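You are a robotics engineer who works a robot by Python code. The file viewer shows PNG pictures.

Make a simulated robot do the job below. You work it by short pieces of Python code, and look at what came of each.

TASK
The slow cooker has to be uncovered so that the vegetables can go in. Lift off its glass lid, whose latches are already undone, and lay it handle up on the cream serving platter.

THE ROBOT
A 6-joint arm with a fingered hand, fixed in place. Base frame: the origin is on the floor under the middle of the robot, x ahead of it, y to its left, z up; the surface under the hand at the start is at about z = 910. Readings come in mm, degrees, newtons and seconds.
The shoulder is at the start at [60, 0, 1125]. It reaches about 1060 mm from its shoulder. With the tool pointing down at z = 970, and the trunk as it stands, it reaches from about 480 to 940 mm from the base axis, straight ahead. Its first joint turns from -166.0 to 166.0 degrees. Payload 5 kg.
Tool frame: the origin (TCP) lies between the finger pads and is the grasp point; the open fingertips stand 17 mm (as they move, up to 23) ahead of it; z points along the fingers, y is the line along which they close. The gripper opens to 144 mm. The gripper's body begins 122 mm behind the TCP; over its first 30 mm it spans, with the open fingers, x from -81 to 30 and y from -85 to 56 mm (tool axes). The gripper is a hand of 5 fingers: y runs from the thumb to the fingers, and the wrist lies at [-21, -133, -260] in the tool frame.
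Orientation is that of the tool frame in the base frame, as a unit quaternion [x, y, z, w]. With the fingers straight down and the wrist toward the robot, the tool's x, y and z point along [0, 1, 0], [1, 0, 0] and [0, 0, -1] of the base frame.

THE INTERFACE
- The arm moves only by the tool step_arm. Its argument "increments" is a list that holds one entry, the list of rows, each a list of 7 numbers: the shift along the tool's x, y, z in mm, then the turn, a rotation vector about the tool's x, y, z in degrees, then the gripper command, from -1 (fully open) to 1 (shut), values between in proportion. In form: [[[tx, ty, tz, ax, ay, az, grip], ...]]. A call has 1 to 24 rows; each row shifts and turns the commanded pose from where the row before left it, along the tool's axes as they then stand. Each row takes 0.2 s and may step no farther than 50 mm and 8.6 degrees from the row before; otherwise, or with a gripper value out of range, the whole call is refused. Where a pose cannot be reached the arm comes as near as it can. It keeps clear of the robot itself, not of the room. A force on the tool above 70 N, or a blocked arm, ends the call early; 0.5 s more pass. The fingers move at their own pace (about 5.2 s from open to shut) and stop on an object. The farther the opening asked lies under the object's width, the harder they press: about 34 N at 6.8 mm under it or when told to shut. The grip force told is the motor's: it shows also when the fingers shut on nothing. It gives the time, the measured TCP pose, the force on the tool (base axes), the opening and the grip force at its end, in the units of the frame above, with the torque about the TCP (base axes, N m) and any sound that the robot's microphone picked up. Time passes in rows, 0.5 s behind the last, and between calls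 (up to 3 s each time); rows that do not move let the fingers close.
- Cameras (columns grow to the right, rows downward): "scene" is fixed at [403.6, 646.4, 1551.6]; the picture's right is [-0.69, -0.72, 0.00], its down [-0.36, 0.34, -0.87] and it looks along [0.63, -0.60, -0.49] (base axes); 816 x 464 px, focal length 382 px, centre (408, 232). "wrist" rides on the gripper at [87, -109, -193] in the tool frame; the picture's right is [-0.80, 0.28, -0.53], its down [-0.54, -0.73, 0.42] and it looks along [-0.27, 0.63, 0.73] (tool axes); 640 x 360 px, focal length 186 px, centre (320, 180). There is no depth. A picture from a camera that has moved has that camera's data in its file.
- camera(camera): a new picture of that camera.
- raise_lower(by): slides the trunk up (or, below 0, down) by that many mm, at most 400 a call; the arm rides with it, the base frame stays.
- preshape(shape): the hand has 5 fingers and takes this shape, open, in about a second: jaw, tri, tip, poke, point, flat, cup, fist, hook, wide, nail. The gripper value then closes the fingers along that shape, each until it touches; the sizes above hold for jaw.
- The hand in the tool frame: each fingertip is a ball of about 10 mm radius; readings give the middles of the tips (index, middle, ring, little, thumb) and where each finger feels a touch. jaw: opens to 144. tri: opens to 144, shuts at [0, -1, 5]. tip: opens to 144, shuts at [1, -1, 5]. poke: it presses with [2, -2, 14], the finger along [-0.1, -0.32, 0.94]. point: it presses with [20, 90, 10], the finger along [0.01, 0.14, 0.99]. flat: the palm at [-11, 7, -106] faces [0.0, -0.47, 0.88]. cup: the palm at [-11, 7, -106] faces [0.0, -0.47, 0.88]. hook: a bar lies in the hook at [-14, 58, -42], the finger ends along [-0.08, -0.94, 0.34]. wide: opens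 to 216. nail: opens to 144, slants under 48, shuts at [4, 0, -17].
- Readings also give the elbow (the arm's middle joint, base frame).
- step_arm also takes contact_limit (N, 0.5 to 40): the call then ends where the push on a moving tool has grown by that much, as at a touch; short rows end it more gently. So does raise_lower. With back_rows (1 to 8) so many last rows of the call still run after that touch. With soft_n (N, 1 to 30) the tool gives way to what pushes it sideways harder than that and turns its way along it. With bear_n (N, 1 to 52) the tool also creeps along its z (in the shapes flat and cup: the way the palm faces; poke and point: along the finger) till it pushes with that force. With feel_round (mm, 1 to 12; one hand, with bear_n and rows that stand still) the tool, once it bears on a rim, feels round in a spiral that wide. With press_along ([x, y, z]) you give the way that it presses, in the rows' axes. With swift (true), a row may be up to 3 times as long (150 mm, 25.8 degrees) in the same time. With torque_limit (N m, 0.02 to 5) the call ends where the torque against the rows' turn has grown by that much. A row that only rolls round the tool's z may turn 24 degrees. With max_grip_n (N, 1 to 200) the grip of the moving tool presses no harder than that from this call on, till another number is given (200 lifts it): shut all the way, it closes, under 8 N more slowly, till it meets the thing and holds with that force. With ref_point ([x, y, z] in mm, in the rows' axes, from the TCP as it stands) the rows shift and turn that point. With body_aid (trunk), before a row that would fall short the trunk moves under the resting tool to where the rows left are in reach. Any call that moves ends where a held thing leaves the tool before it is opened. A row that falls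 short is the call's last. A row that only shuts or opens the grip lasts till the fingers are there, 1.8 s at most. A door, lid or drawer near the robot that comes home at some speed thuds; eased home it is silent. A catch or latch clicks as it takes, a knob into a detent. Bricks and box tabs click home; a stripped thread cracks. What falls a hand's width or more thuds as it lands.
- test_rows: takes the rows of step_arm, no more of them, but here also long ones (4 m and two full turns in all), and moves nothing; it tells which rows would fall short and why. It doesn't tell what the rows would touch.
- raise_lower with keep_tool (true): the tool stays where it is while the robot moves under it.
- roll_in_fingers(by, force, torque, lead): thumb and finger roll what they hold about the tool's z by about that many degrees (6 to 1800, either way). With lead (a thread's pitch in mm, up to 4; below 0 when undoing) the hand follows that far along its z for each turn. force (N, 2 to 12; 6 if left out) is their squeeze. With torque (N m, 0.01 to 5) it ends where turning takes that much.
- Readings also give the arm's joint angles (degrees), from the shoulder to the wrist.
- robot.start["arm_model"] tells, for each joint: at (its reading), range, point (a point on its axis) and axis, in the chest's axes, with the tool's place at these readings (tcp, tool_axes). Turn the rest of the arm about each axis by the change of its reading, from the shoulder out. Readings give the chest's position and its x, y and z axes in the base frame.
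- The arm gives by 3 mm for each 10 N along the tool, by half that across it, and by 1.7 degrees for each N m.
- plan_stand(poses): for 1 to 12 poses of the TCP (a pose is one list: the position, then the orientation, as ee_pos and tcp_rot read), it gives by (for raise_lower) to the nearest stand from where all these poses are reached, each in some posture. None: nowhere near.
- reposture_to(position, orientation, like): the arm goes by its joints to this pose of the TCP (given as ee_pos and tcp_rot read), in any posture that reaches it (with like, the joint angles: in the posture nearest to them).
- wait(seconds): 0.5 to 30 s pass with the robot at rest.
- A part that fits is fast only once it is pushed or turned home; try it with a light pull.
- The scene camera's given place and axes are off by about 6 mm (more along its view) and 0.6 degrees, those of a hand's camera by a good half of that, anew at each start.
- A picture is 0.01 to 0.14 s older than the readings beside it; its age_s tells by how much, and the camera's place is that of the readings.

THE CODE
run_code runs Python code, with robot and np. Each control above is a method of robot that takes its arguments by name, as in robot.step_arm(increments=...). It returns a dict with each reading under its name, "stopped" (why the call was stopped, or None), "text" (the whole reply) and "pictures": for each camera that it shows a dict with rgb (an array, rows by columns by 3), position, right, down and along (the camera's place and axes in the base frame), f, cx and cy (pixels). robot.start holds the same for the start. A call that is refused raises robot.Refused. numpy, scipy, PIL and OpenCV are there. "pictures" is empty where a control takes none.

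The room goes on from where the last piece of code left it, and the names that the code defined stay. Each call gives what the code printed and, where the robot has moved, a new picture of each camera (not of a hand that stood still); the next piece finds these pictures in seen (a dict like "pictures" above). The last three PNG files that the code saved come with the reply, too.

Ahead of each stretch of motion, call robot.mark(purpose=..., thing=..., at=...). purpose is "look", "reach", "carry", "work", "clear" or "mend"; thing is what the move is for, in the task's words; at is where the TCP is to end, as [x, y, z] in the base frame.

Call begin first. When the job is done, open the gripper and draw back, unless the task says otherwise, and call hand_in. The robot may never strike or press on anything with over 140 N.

Request:
begin()

```text
The code runs in /workdir/runs/start0.
time_s: 0.0
ee_pos: [526.2, -117.3, 1317.3]
tcp_rot: [0.708, 0.706, 0.001, 0.0]
ft_force: [-0.1, 0.3, 1.0]
moment: [0.02, 0.03, 0.0]
grip_width: 143.8
gripper_force: 0.0
shape: jaw
fingertips: [[8.7, 81.4, 4.8], [-16.4, 81.6, 5.7], [-39.3, 83.0, 0.3], [-60.8, 80.2, -25.7], [-0.1, -83.0, 3.6]]
joint angles: [22.8, -12.8, 0.0, 94.2, -6.5, 76.2, -46.5]
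elbow: [22.7, 12.8, 1476.8]
trunk travel left (down, up): [-534.0, 56.0]
chest position: [0.4, 0.8, 1124.8]
chest axes: [[1.0, -0.0002, -0.0004], [0.0002, 1.0, -0.0001], [0.0004, 0.0001, 1.0]]
at 0 s; pictures: scene, wrist
```

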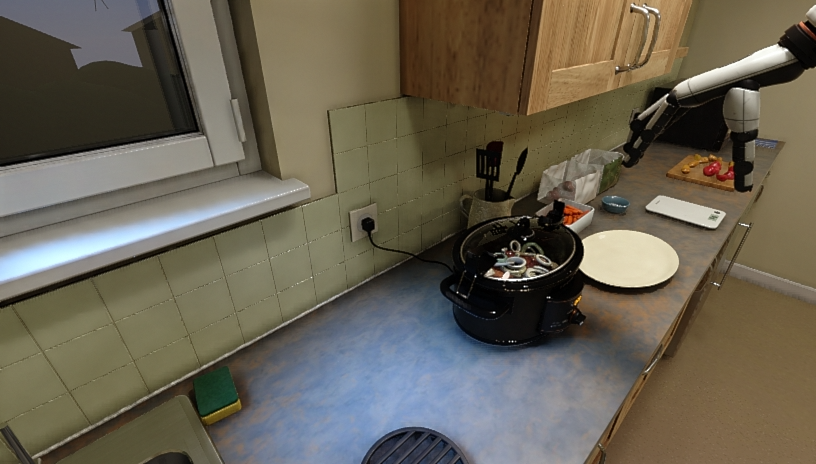

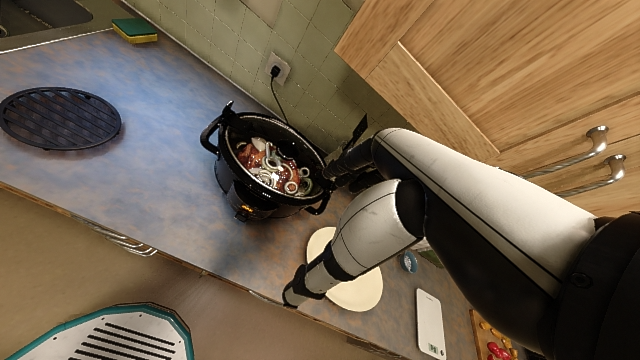

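```python
from PIL import Image
import cv2
S=robot.start
print(S.keys())
print(S['arm_model'])
for k,p in S['pictures'].items():
    print(k,{a:(b if a!='rgb' else b.shape) for a,b in p.items()})
def crop(p,box,s,name,gamma=1.0):
    im=p['rgb']
    im=(255*(im/255.)**gamma).astype(np.uint8)
    Image.fromarray(im).crop(box).resize(((box[2]-box[0])*s,(box[3]-box[1])*s),Image.BICUBIC).save(name)
crop(S['pictures']['scene'],(425,180,625,360),6,'a.png',0.65)
crop(S['pictures']['wrist'],(185,85,355,240),7,'b.png',0.65)
```

```text
dict_keys(['stopped', 'text', 'time_s', 'ee_pos', 'tcp_rot', 'ft_force', 'moment', 'grip_width', 'gripper_force', 'shape', 'fingertips', 'joint angles', 'elbow', 'trunk travel left (down, up)', 'chest position', 'chest axes', 'pictures', 'arm_model'])
{'at': [22.77, -12.77, 0.0, 94.19, -6.45, 76.16, -46.45], 'range': [[-164.0, 164.0], [-84.0, 118.0], [0.0, 0.0], [2.0, 147.0], [-164.0, 164.0], [-164.0, 164.0], [-172.0, 172.0]], 'point': [[59.6, -0.1, -171.4], [59.5, -0.2, 0.3], [37.8, 8.9, 103.8], [22.5, 15.3, 353.9], [136.7, -32.7, 412.2], [391.1, -139.4, 454.0], [433.2, -139.4, 398.1]], 'axis': [[0.0004, 0.0001, -1.0], [0.387, 0.9221, 0.0003], [0.0, 0.0, 0.0], [0.387, 0.9221, 0.0003], [0.9117, -0.3827, 0.1496], [0.8024, 0.5964, -0.0212], [0.6022, 0.0001, -0.7984]], 'slides': [False, False, False, False, False, False, False], 'tcp': [524.5, -118.1, 193.8], 'tool_axes': [[0.0002, 1.0, 0.0003], [1.0, -0.0002, 0.0005], [0.0005, 0.0003, -1.0]]}
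scene {'position': array([ 403.6,  646.4, 1551.6]), 'right': array([-0.6933, -0.7206,  0.    ]), 'down': array([-0.3559,  0.3424, -0.8696]), 'along': array([ 0.6267, -0.6029, -0.4938]), 'f': 381.6, 'cx': 408.0, 'cy': 232.0, 'age_s': 0.044, 'rgb': (464, 816, 3)}
wrist {'position': array([ 416.3,  -29. , 1510. ]), 'right': array([ 0.2849, -0.7969,  0.5326]), 'down': array([-0.7251, -0.5426, -0.424 ]), 'along': array([ 0.6269, -0.2653, -0.7325]), 'f': 186.5, 'cx': 320.0, 'cy': 180.0, 'age_s': 0.015, 'rgb': (360, 640, 3)}
at 0 s; pictures: a.png, b.png
```

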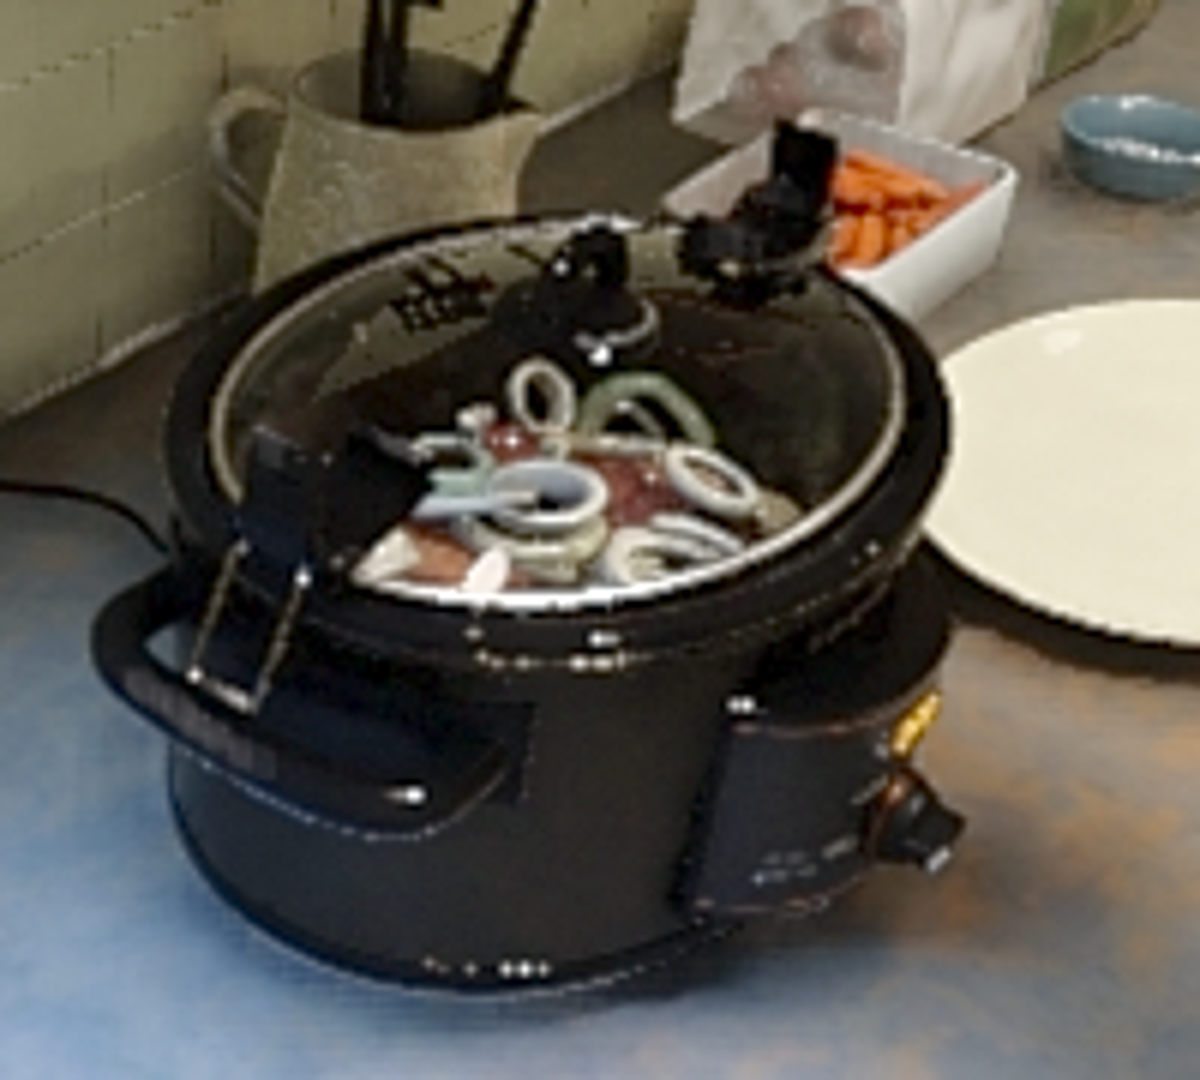

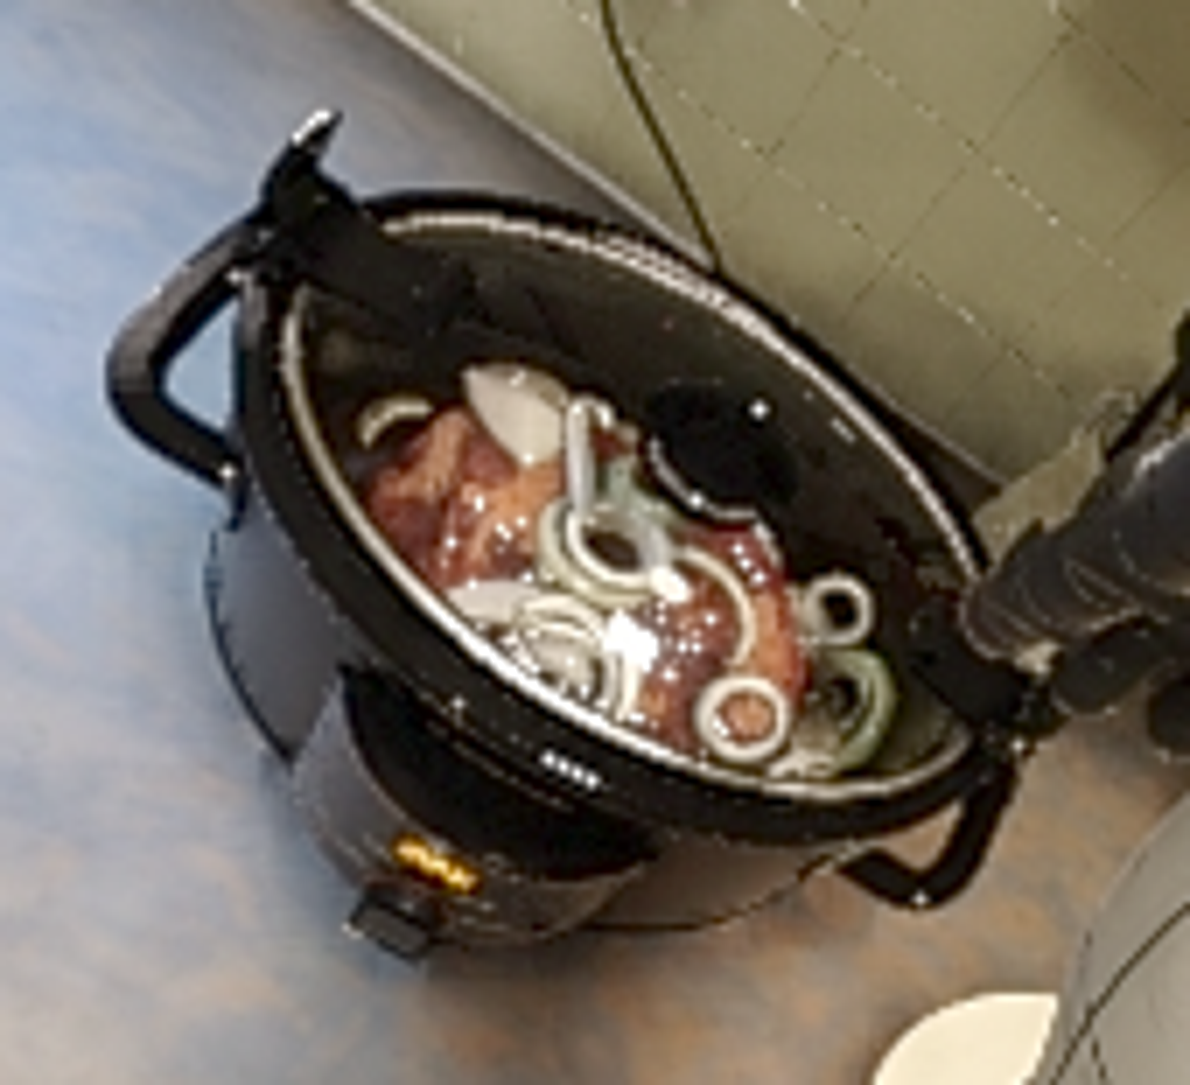

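```python
def avg(cam,n=8):
    ps=[robot.camera(camera=cam)['pictures'][cam] for i in range(n)]
    p=dict(ps[-1]); p['rgb']=np.mean([q['rgb'].astype(float) for q in ps],0); return p
def crop(p,box,s,name,gamma=1.0,gain=1.0):
    im=p['rgb'][box[1]:box[3],box[0]:box[2]].astype(np.float32)/255.
    im=cv2.resize(im,None,fx=s,fy=s,interpolation=cv2.INTER_CUBIC)
    im=(255*np.clip(np.clip(im*gain,0,1)**gamma,0,1)).astype(np.uint8)
    Image.fromarray(im).save(name)
sc0=avg('scene'); wr0=avg('wrist')
crop(sc0,(480,195,580,265),12,'a.png',0.55,2.5)
crop(wr0,(255,115,325,180),16,'b.png',0.55,2.5)
crop(sc0,(408,0,816,340),3,'c.png',0.7)
```

```text
at 0 s; pictures: a.png, b.png, c.png
```

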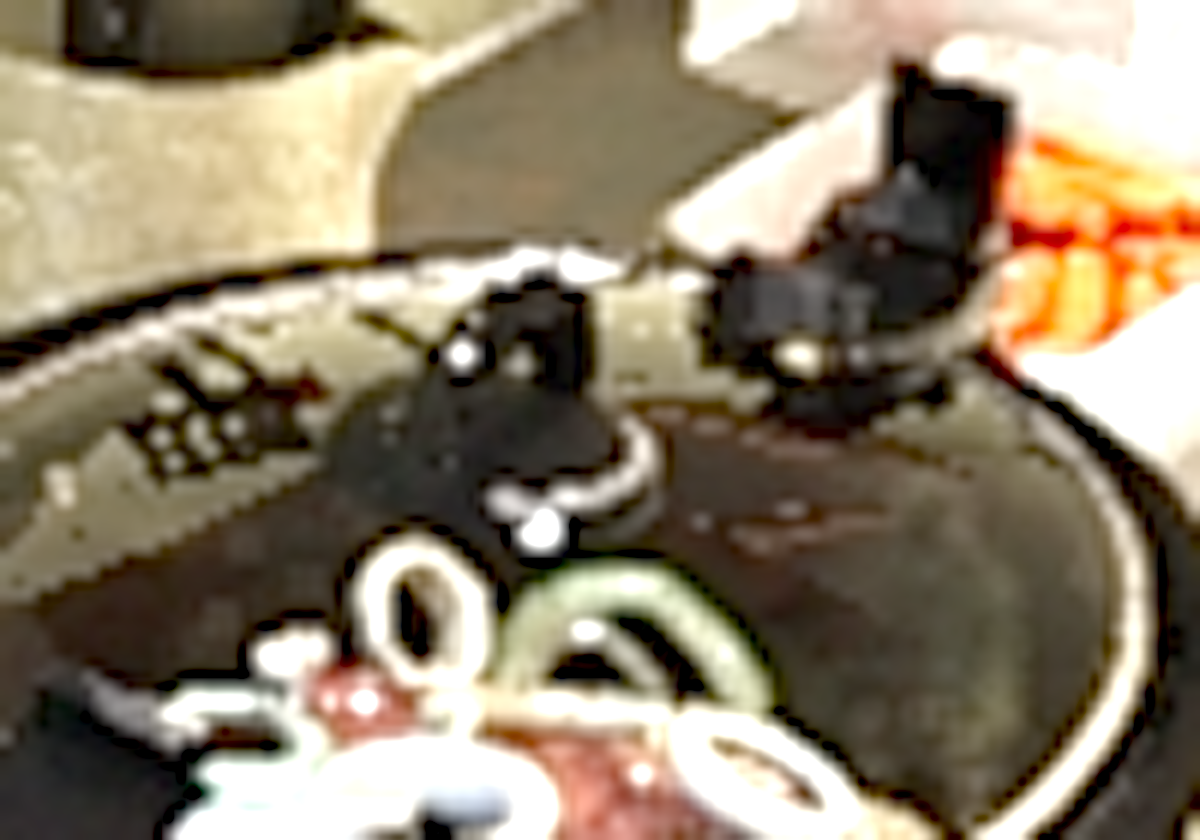

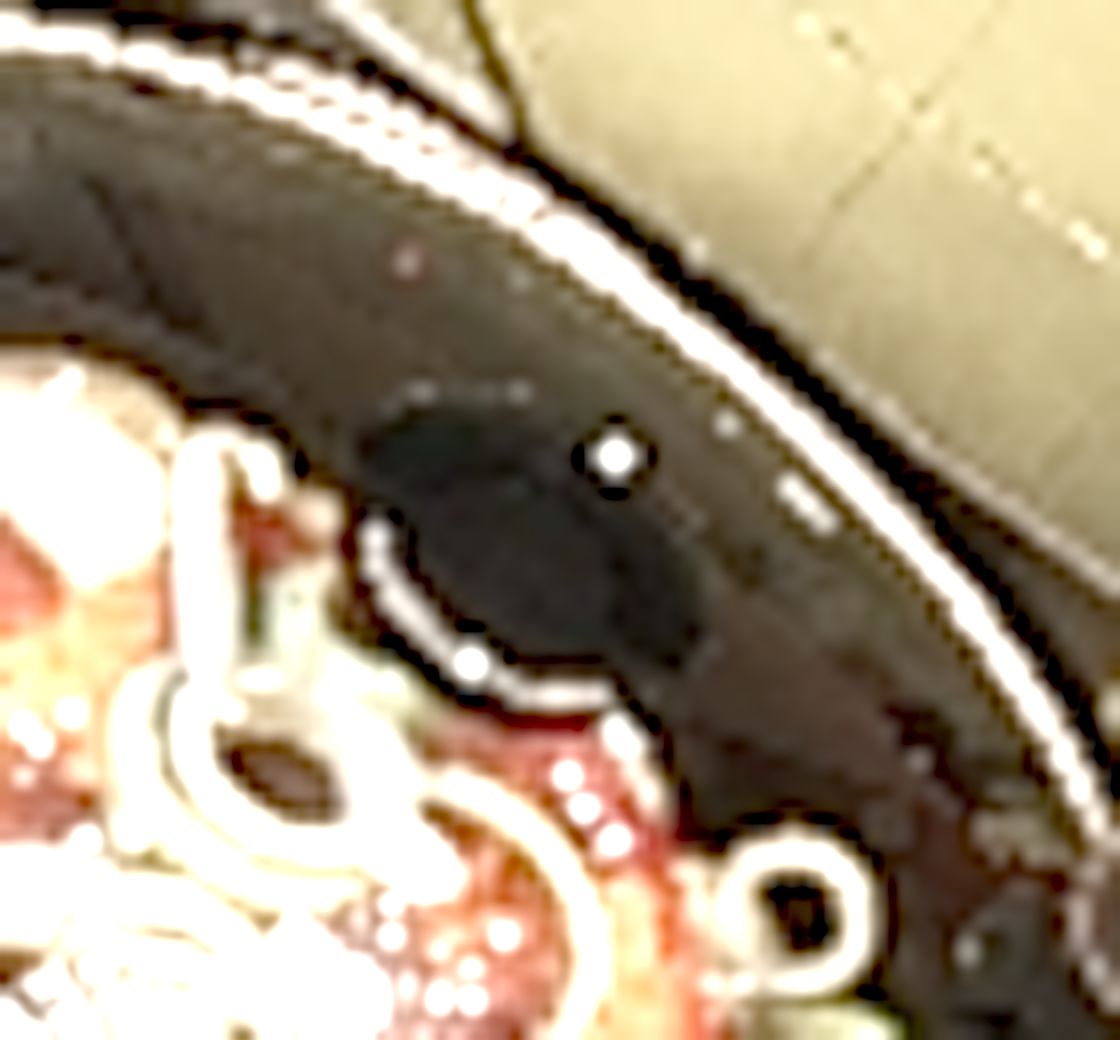

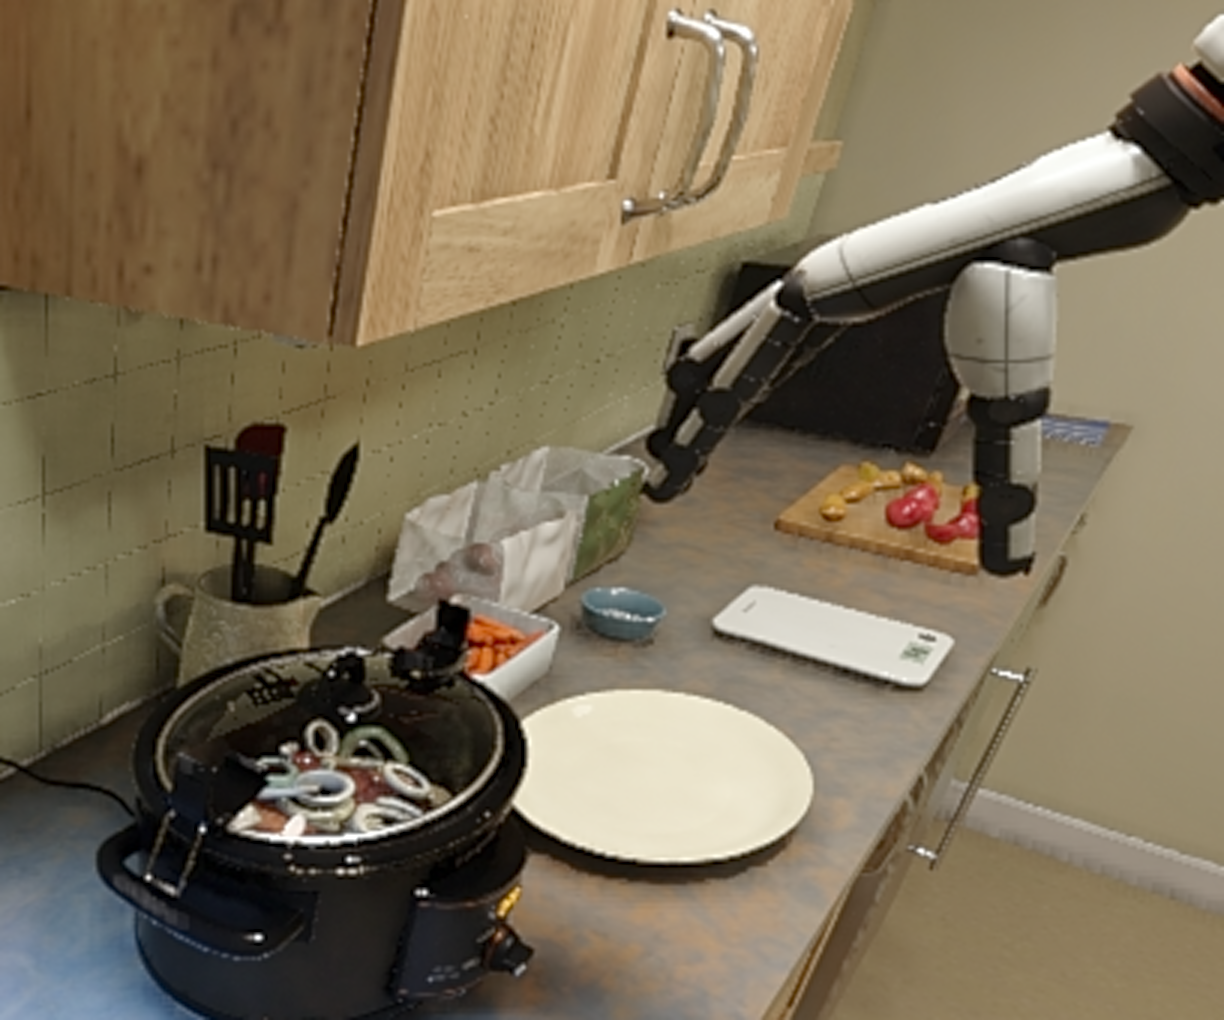

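```python
from scipy.spatial.transform import Rotation as Rot
from scipy.optimize import least_squares
np.set_printoptions(precision=2,suppress=True)
def ray(p,u,v):
    d=p['along']+p['right']*(u-p['cx'])/p['f']+p['down']*(v-p['cy'])/p['f']
    return p['position'],d/np.linalg.norm(d)
def onz(p,u,v,z):
    o,d=ray(p,u,v); return o+d*(z-o[2])/d[2]
def proj(p,X):
    X=np.asarray(X,float)-p['position']; z=X@p['along']
    return np.stack([p['cx']+p['f']*(X@p['right'])/z,p['cy']+p['f']*(X@p['down'])/z],-1)
def tri(*obs):
    A=np.zeros((3,3));b=np.zeros(3);rs=[ray(*o) for o in obs]
    for o,d in rs:
        M=np.eye(3)-np.outer(d,d);A+=M;b+=M@o
    X=np.linalg.solve(A,b)
    return X,[round(float(np.linalg.norm(np.cross(X-o,d))),1) for o,d in rs]
s6=lambda x,y:(sc0,425+x/6,180+y/6)
w7=lambda x,y:(wr0,185+x/7,85+y/7)
print('display',tri(s6(917,722),w7(435,865)))
print('dial',tri(s6(940,845),w7(385,925)))
print('near latch top',tri(s6(280,440),w7(322,120)))
print('onion',tri(s6(712,482),w7(742,718)))
print('onion2',tri(s6(541,398),w7(838,608)))
print('collar',tri(s6(595,318),w7(712,465)))
print('handle top',tri(s6(565,262),w7(742,425)))
print('socket',tri((sc0,368,224),(wr0,275,71)))
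print('cab corner',tri((sc0,527,115),(wr0,334,50)))
print('bowl',tri((sc0,616,201),(wr0,411,261)))
# rim
rs=[(215,420),(235,370),(290,320),(360,275),(440,240),(520,222),(860,310),(893,370),(897,420),(872,480),(810,530),(730,570),(640,592),(540,602),(440,597),(225,475)]
rw=[(400,222),(470,218),(560,235),(650,265),(740,320),(820,390),(890,460),(945,530),(955,745),(900,782),(830,793),(740,783),(650,752),(560,700),(470,635),(390,555),(325,470),(295,390),(293,320)]
def res(q):
    cx,cy,z,a,b,t=q;R=np.array([[np.cos(t),np.sin(t)],[-np.sin(t),np.cos(t)]])
    out=[]
    for o in [s6(*x) for x in rs]+[w7(*x) for x in rw]:
        P=R@(onz(*o,z)[:2]-[cx,cy]);out.append((np.hypot(P[0]/a,P[1]/b)-1)*110)
    return out
r=least_squares(res,[750,100,1080,100,140,0]);print(r.x,np.degrees(r.x[5]),r.fun)
s3=lambda x,y:(sc0,408+x/3,y/3)
pl=[(530,712),(580,693),(640,689),(700,698),(760,722),(800,756),(813,792),(800,822),(760,849),(700,863),(640,862),(580,848),(530,823)]
for z in (920,930,940):
    P=np.array([onz(*s3(*x),z)[:2] for x in pl],np.float32);print(z,cv2.fitEllipse(P))
crop(wr0,(280,200,460,340),6,'a.png')
```

```text
display (array([ 608.74,  -46.71, 1029.78]), [0.7, 0.7])
dial (array([592.46, -44.67, 987.54]), [3.7, 3.7])
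near latch top (array([ 769.19,  123.1 , 1148.93]), [0.7, 0.7])
onion (array([ 729.89, -121.73, 1037.35]), [0.4, 0.4])
onion2 (array([ 819.7 , -140.99, 1028.58]), [0.2, 0.2])
collar (array([ 755.25,  -48.72, 1132.42]), [0.9, 0.9])
handle top (array([ 769.64,  -49.53, 1147.88]), [1.3, 1.3])
socket (array([1078.8 ,  135.62, 1096.79]), [0.4, 0.4])
cab corner (array([ 770.45,  -12.79, 1389.66]), [1.4, 1.4])
bowl (array([ 785.31, -758.21,  971.31]), [0.7, 0.7])
[ 761.09  -46.56 1099.1   108.1   154.91   -0.01] -0.736946278828204 [ 1.41  1.05 -1.84 -0.16  4.94  7.68  0.04 -1.11  0.3   2.58  1.95  2.53
  1.48  1.18  1.42  0.77 -0.62 -0.23 -0.25  2.07 -0.6  -5.77 -5.21 -2.39
 -1.52 -0.33  0.08  0.61  0.12 -2.08 -2.45 -2.95 -1.42 -1.66 -1.56]
920 ((647.8172607421875, -497.38409423828125), (267.0088195800781, 376.95733642578125), 176.82037353515625)
930 ((643.9506225585938, -479.2747802734375), (262.7813720703125, 370.9890441894531), 176.82037353515625)
940 ((640.083984375, -461.1654968261719), (258.5538330078125, 365.020751953125), 176.8203887939453)
at 0 s; pictures: a.png
```

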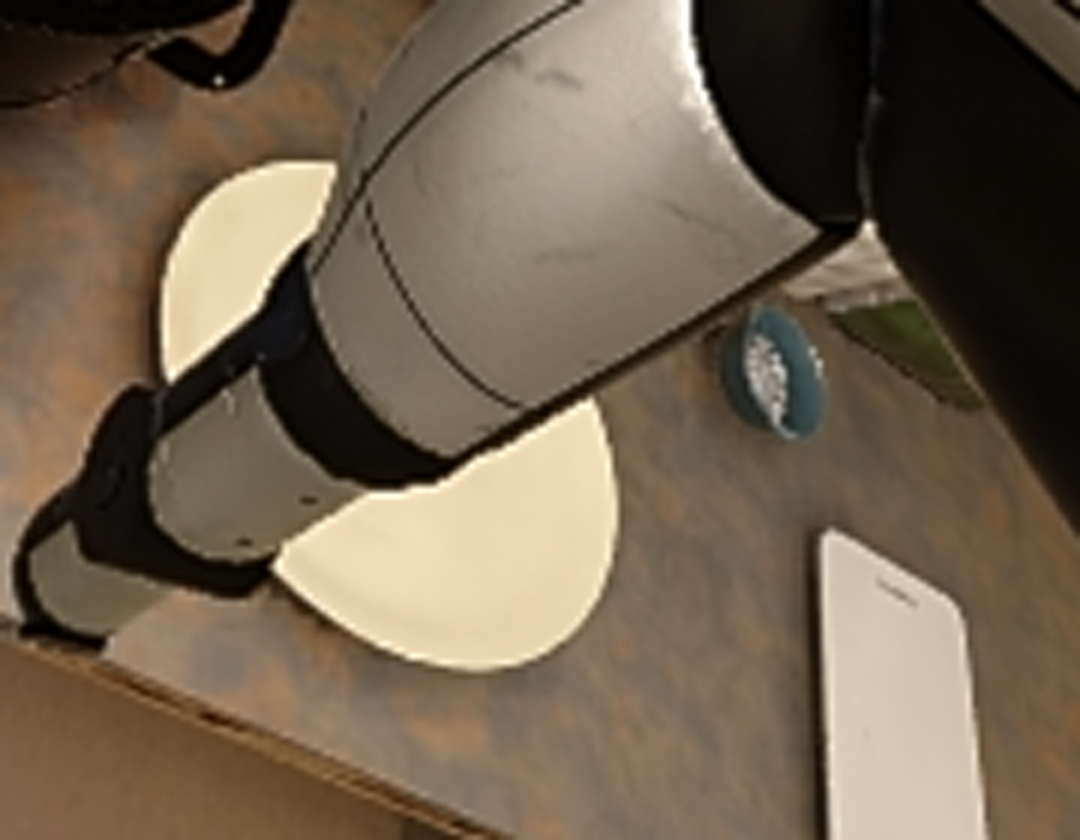

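```python
w6=lambda x,y:(wr0,280+x/6,200+y/6)
pw=[(330,163),(280,161),(230,176),(190,215),(166,270),(161,320),(165,370),(285,580),(340,622),(410,658),(480,670),(545,652),(595,600),(617,520),(612,455),(597,405)]
def fit_ell(obs,q0):
    def res(q):
        cx,cy,z,a,b,t=q;R=np.array([[np.cos(t),np.sin(t)],[-np.sin(t),np.cos(t)]])
        out=[]
        for o in obs:
            P=R@(onz(*o,z)[:2]-[cx,cy]);out.append((np.hypot(P[0]/a,P[1]/b)-1)*110)
        return out
    r=least_squares(res,q0);print(r.x,np.degrees(r.x[5]),r.fun);return r.x
plat=fit_ell([s3(*x) for x in pl]+[w6(*x) for x in pw],[640,-480,930,130,185,0])
print('cab handle low1',tri(s3(628,209),(wr0,523,176)))
print('cab handle up1',tri(s3(672,22),(wr0,597,131)))
print('cab handle up1 out',tri(s3(715,42),(wr0,600,148)))
print('scale corner',onz(*s3(712,622),925),onz(*s3(920,687),925))
print('carrot dish',onz(*s3(558,627),965),onz(*s3(470,597),965),onz(*s3(385,640),965))
print('handle far',tri(w7(921,898),s6(900,330)), onz(*w7(921,898),1060), onz(*w7(110,380),1060),onz(*s6(400,835),1055),onz(*s6(95,630),1060))
state=dict(S)
def pose(s=None):
    s=s or state
    return np.array(s['ee_pos'],float),Rot.from_quat(s['tcp_rot'])
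R0=Rot.from_matrix(np.array([[0,1,0],[1,0,0],[0,0,-1.]]).T)
def rows_from(pts,p=None,R=None):
    if p is None: p,R=pose()
    rows=[]
    for q,Q,g in pts:
        q=np.array(q,float)
        rows.append([*map(float,R.inv().apply(q-p)),*map(float,(R.inv()*Q).as_rotvec(degrees=True)),float(g)])
        p,R=q,Q
    return rows
t=robot.test_rows(increments=[rows_from([((755,-45,1215),R0,0),((760,-45,1150),R0,0),((755,-45,1220),R0,0),((645,-475,1200),R0,0),((645,-475,980),R0,0)])])
print(t['text'])
# overlay of finger tips for camera check
p,R=pose();tips=p+R.apply(np.array(state['fingertips']))
print(proj(sc0,tips),proj(wr0,tips))
crop(sc0,(610,100,780,205),7,'a.png',0.7)
```

```text
[ 638.99 -453.27  944.31  126.6   178.43   -0.06] -3.154293131444251 [ 0.1   1.92  1.85  1.47  1.35  1.94  2.77  2.18  1.63  1.65  1.76  1.69
  2.01 -1.63 -0.47  0.3  -0.67 -1.17 -1.73 -1.68 -2.72 -2.99 -1.76 -0.78
 -0.8  -1.31 -1.45 -1.7  -2.55]
cab handle low1 (array([ 792.21, -470.87, 1441.98]), [11.3, 11.3])
cab handle up1 (array([ 772.05, -404.68, 1563.01]), [4.2, 4.2])
cab handle up1 out (array([ 737.91, -403.11, 1551.16]), [3.0, 3.0])
scale corner [ 716.5  -890.36  925.  ] [ 496.68 -878.    925.  ]
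carrot dish [ 815.88 -649.07  965.  ] [ 926.08 -654.54  965.  ] [ 937.8  -474.11  965.  ]
handle far (array([ 694.56, -217.19, 1072.92]), [13.0, 13.0]) [ 687.11 -220.17 1060.  ] [ 693.01  137.52 1060.  ] [ 685.73  156.8  1055.  ] [ 817.64  152.59 1060.  ]
every row is in reach
fingertips at the last pose, as now bent (base frame): [[725.0, -467.0, 976.0], [726.0, -492.0, 975.0], [727.0, -515.0, 981.0], [724.0, -536.0, 1007.0], [561.0, -476.0, 978.0]]
[[627.19 164.85]
 [631.97 162.15]
 [636.45 156.5 ]
 [646.17 141.15]
 [738.99 188.59]] [[328.49 172.34]
 [340.7  181.39]
 [354.04 187.17]
 [375.89 189.39]
 [292.96 293.04]]
at 0 s; pictures: scene, wrist, a.png
```

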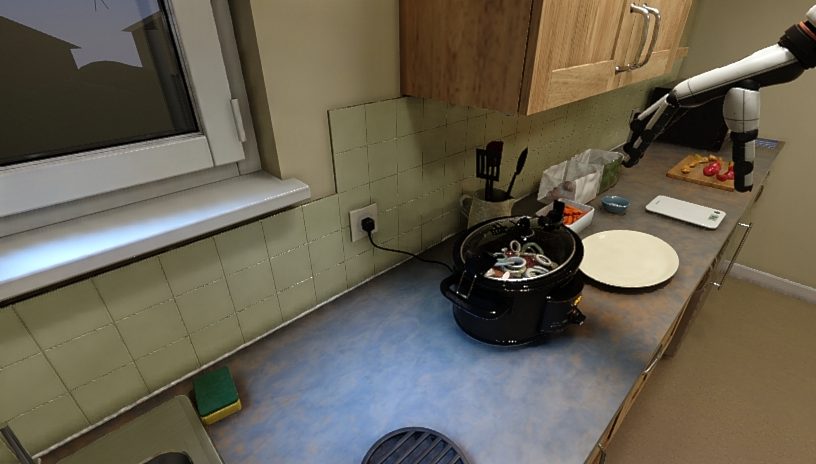

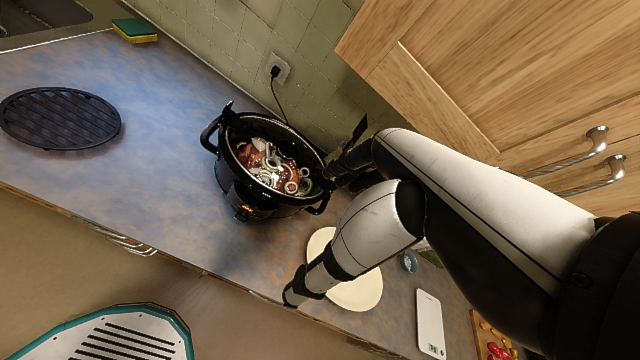

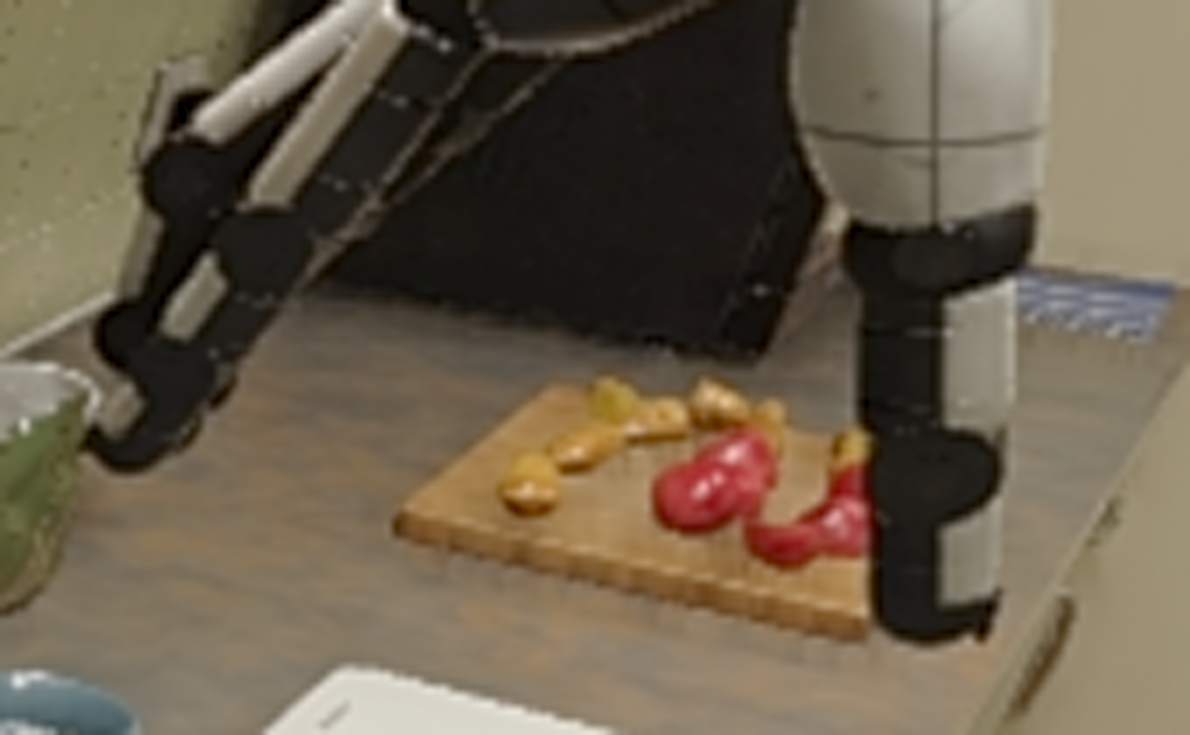

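```python
def ony(p,u,v,y):
    o,d=ray(p,u,v); return o+d*(y-o[1])/d[1]
for x in [(690,345),(785,275),(815,245),(900,213),(1030,165),(1110,130),(1140,90),(1175,62),(1200,30),(1222,10)]:
    print(x,[R.inv().apply(ony(*s3(*x),y)-p) for y in (-100,-138,-180)])
# cabinet bottom front edge
for x in [(357,345),(560,283),(770,220)]: print(onz(*s3(*x),1390))
for x in [(334,50),(370,86),(412,127)]: print(onz(wr0,*x,1390))
```

```text
(690, 345) [array([ 17.66,  85.24, -85.7 ]), array([-20.32,  95.92, -78.18]), array([-62.3 , 107.72, -69.87])]
(785, 275) [array([  17.62,   49.76, -128.  ]), array([ -20.36,   58.62, -122.64]), array([ -62.34,   68.42, -116.71])]
(815, 245) [array([  17.62,   40.67, -143.98]), array([ -20.36,   49.07, -139.43]), array([ -62.35,   58.36, -134.4 ])]
(900, 213) [array([  17.56,    9.27, -162.17]), array([ -20.43,   16.08, -158.54]), array([ -62.42,   23.6 , -154.53])]
(1030, 165) [array([  17.47,  -33.45, -186.45]), array([ -20.52,  -28.82, -184.05]), array([ -62.51,  -23.7 , -181.41])]
(1110, 130) [array([  17.43,  -56.17, -201.95]), array([ -20.57,  -52.7 , -200.35]), array([ -62.56,  -48.86, -198.58])]
(1140, 90) [array([  17.44,  -60.36, -217.72]), array([ -20.56,  -57.1 , -216.92]), array([ -62.55,  -53.49, -216.04])]
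(1175, 62) [array([  17.43,  -67.66, -228.42]), array([ -20.56,  -64.77, -228.17]), array([ -62.55,  -61.58, -227.89])]
(1200, 30) [array([  17.44,  -71.02, -240.17]), array([ -20.55,  -68.3 , -240.52]), array([ -62.54,  -65.3 , -240.9 ])]
(1222, 10) [array([  17.44,  -75.02, -247.3 ]), array([ -20.55,  -72.5 , -248.  ]), array([ -62.55,  -69.72, -248.79])]
[ 773.22  -16.99 1390.  ]
[ 776.87 -321.79 1390.  ]
[ 780.46 -856.78 1390.  ]
[ 765.06  -12.95 1390.  ]
[ 757.38  -94.57 1390.  ]
[ 750.76 -202.23 1390.  ]
at 0 s; pictures: none, as the robot has not moved
```

```python
def show(r):
    print({k:r.get(k) for k in ['stopped','time_s','ee_pos','tcp_rot','ft_force','moment','grip_width','gripper_force']})
def run(pts,**kw):
    global state,cmd
    r=robot.step_arm(increments=[rows_from(pts,*cmd)],**kw)
    state=r; print(r['text'])
    cmd=(np.array(pts[-1][0],float),pts[-1][1]) if not r['stopped'] else pose(r)
    return r
cmd=pose()
def ease(n): 
    t=np.arange(1,n+1)/n; return t*t*(3-2*t)
def line(q,g,n,Q=R0):
    p=cmd[0];q=np.array(q,float)
    return [(p+(q-p)*s,Q,g) for s in ease(n)]
tgt=[718,-44,1205]
robot.mark(purpose='reach',thing='glass lid handle',at=tgt)
r=run(line(tgt,0.0,12))
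sc1=avg('scene',4);wr1=avg('wrist',6)
crop(wr1,(240,140,380,260),8,'a.png',0.55,2)
crop(sc1,(450,100,680,300),5,'b.png',0.65)
```

```text
time_s: 3.5
ee_pos: [716.1, -44.7, 1207.4]
tcp_rot: [0.708, 0.706, 0.0, 0.0]
ft_force: [-0.6, 1.5, -0.2]
moment: [0.0, -0.06, -0.02]
grip_width: 71.4
gripper_force: 0.0
shape: jaw
fingertips: [[8.5, 45.2, 5.9], [-16.6, 46.3, 5.8], [-39.0, 46.1, 0.5], [-60.0, 49.5, -17.7], [0.1, -46.5, 4.1]]
joint angles: [7.3, 12.3, 0.0, 82.3, -9.4, 56.9, -24.8]
elbow: [171.3, -15.4, 1461.5]
joints allow a turn about the tool's z of: [100.0, -80.0]
trunk travel left (down, up): [-534.0, 56.0]
chest position: [2.3, -0.1, 1125.2]
chest axes: [[1.0, 0.0, -0.0012], [0.0, 1.0, -0.0002], [0.0012, 0.0002, 1.0]]
at 4 s; pictures: scene, wrist, a.png, b.png
```

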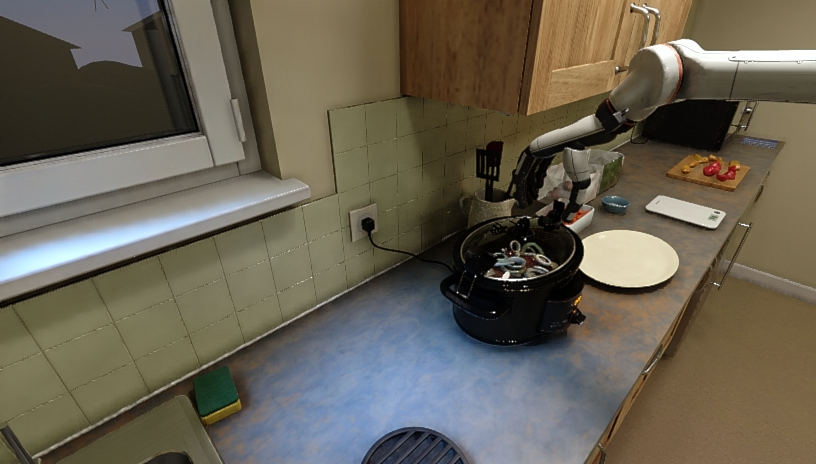

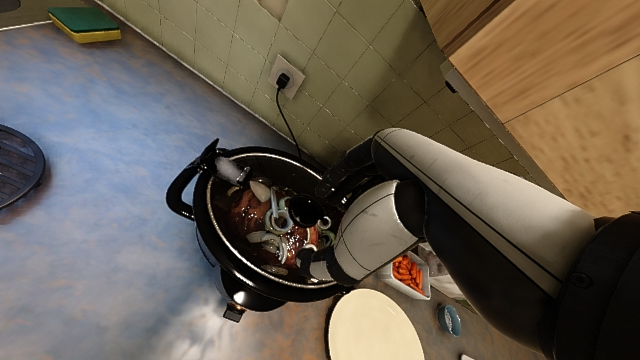

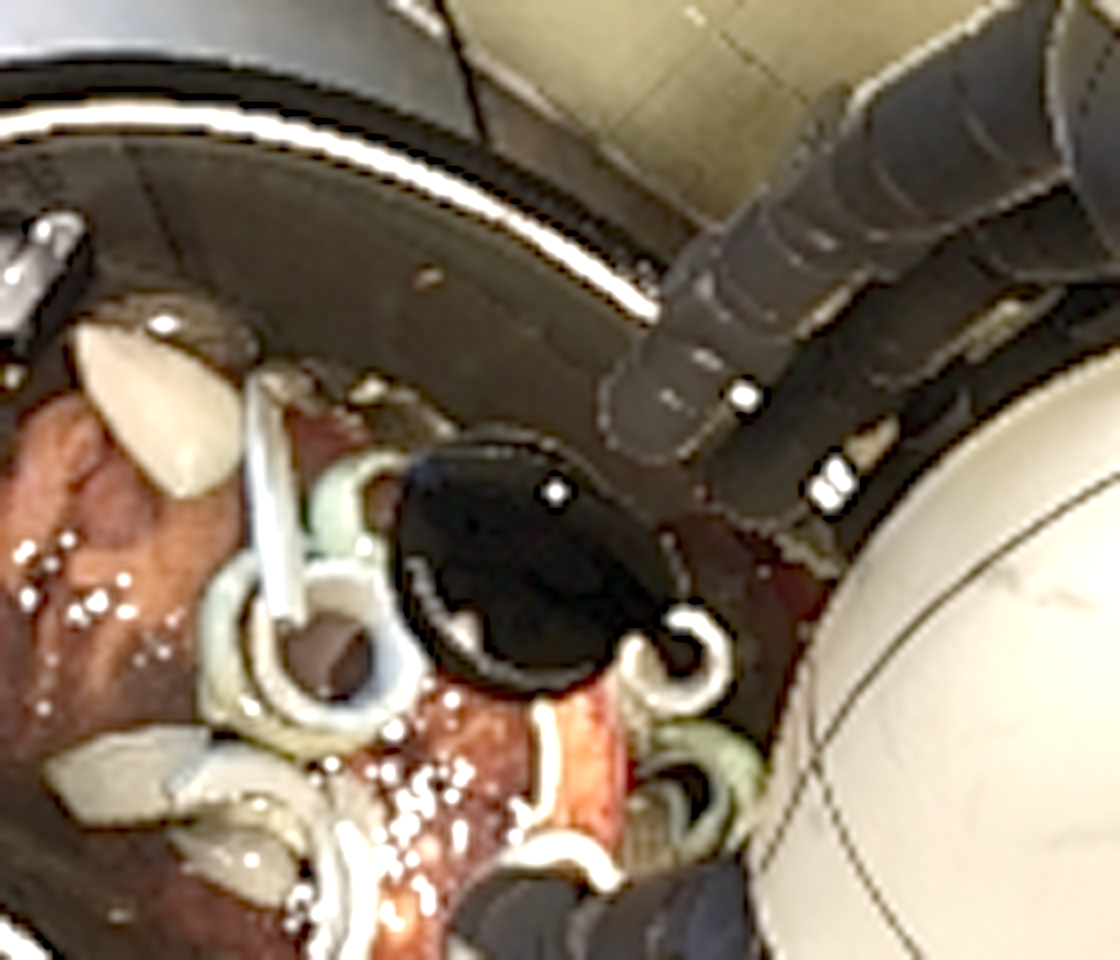

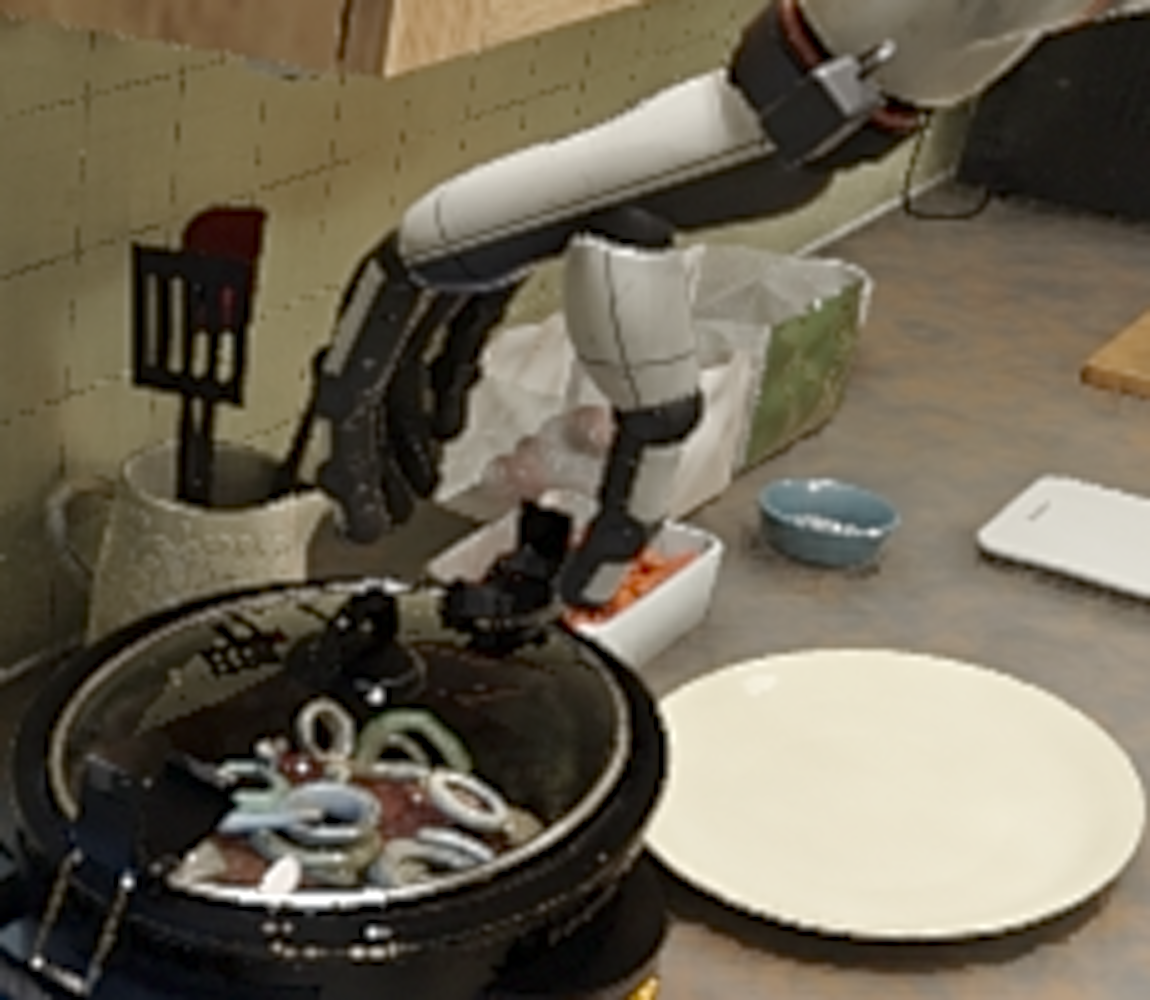

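```python
wr1=avg('wrist',24);sc1=avg('scene',16)
crop(wr1,(280,183,335,233),20,'a.png',0.6,6)
crop(sc1,(500,210,545,248),24,'b.png',0.7,5)
crop(wr1,(160,125,360,330),5,'c.png',0.6,1.5)
print(wr1['position'])
p,R=pose();tips=p+R.apply(np.array(state['fingertips']))
print((proj(sc1,tips)-[450,100])*5,(proj(wr1,tips)-[240,140])*8)
```

```text
[ 607.    43.5 1398.1]
[[365.61 526.38]
 [394.84 507.99]
 [424.37 482.1 ]
 [449.11 428.39]
 [581.84 588.4 ]] [[ 656.09  400.08]
 [ 768.59  468.61]
 [ 881.13  522.78]
 [1040.17  533.86]
 [ 526.25  932.88]]
at 4 s; pictures: a.png, b.png, c.png
```

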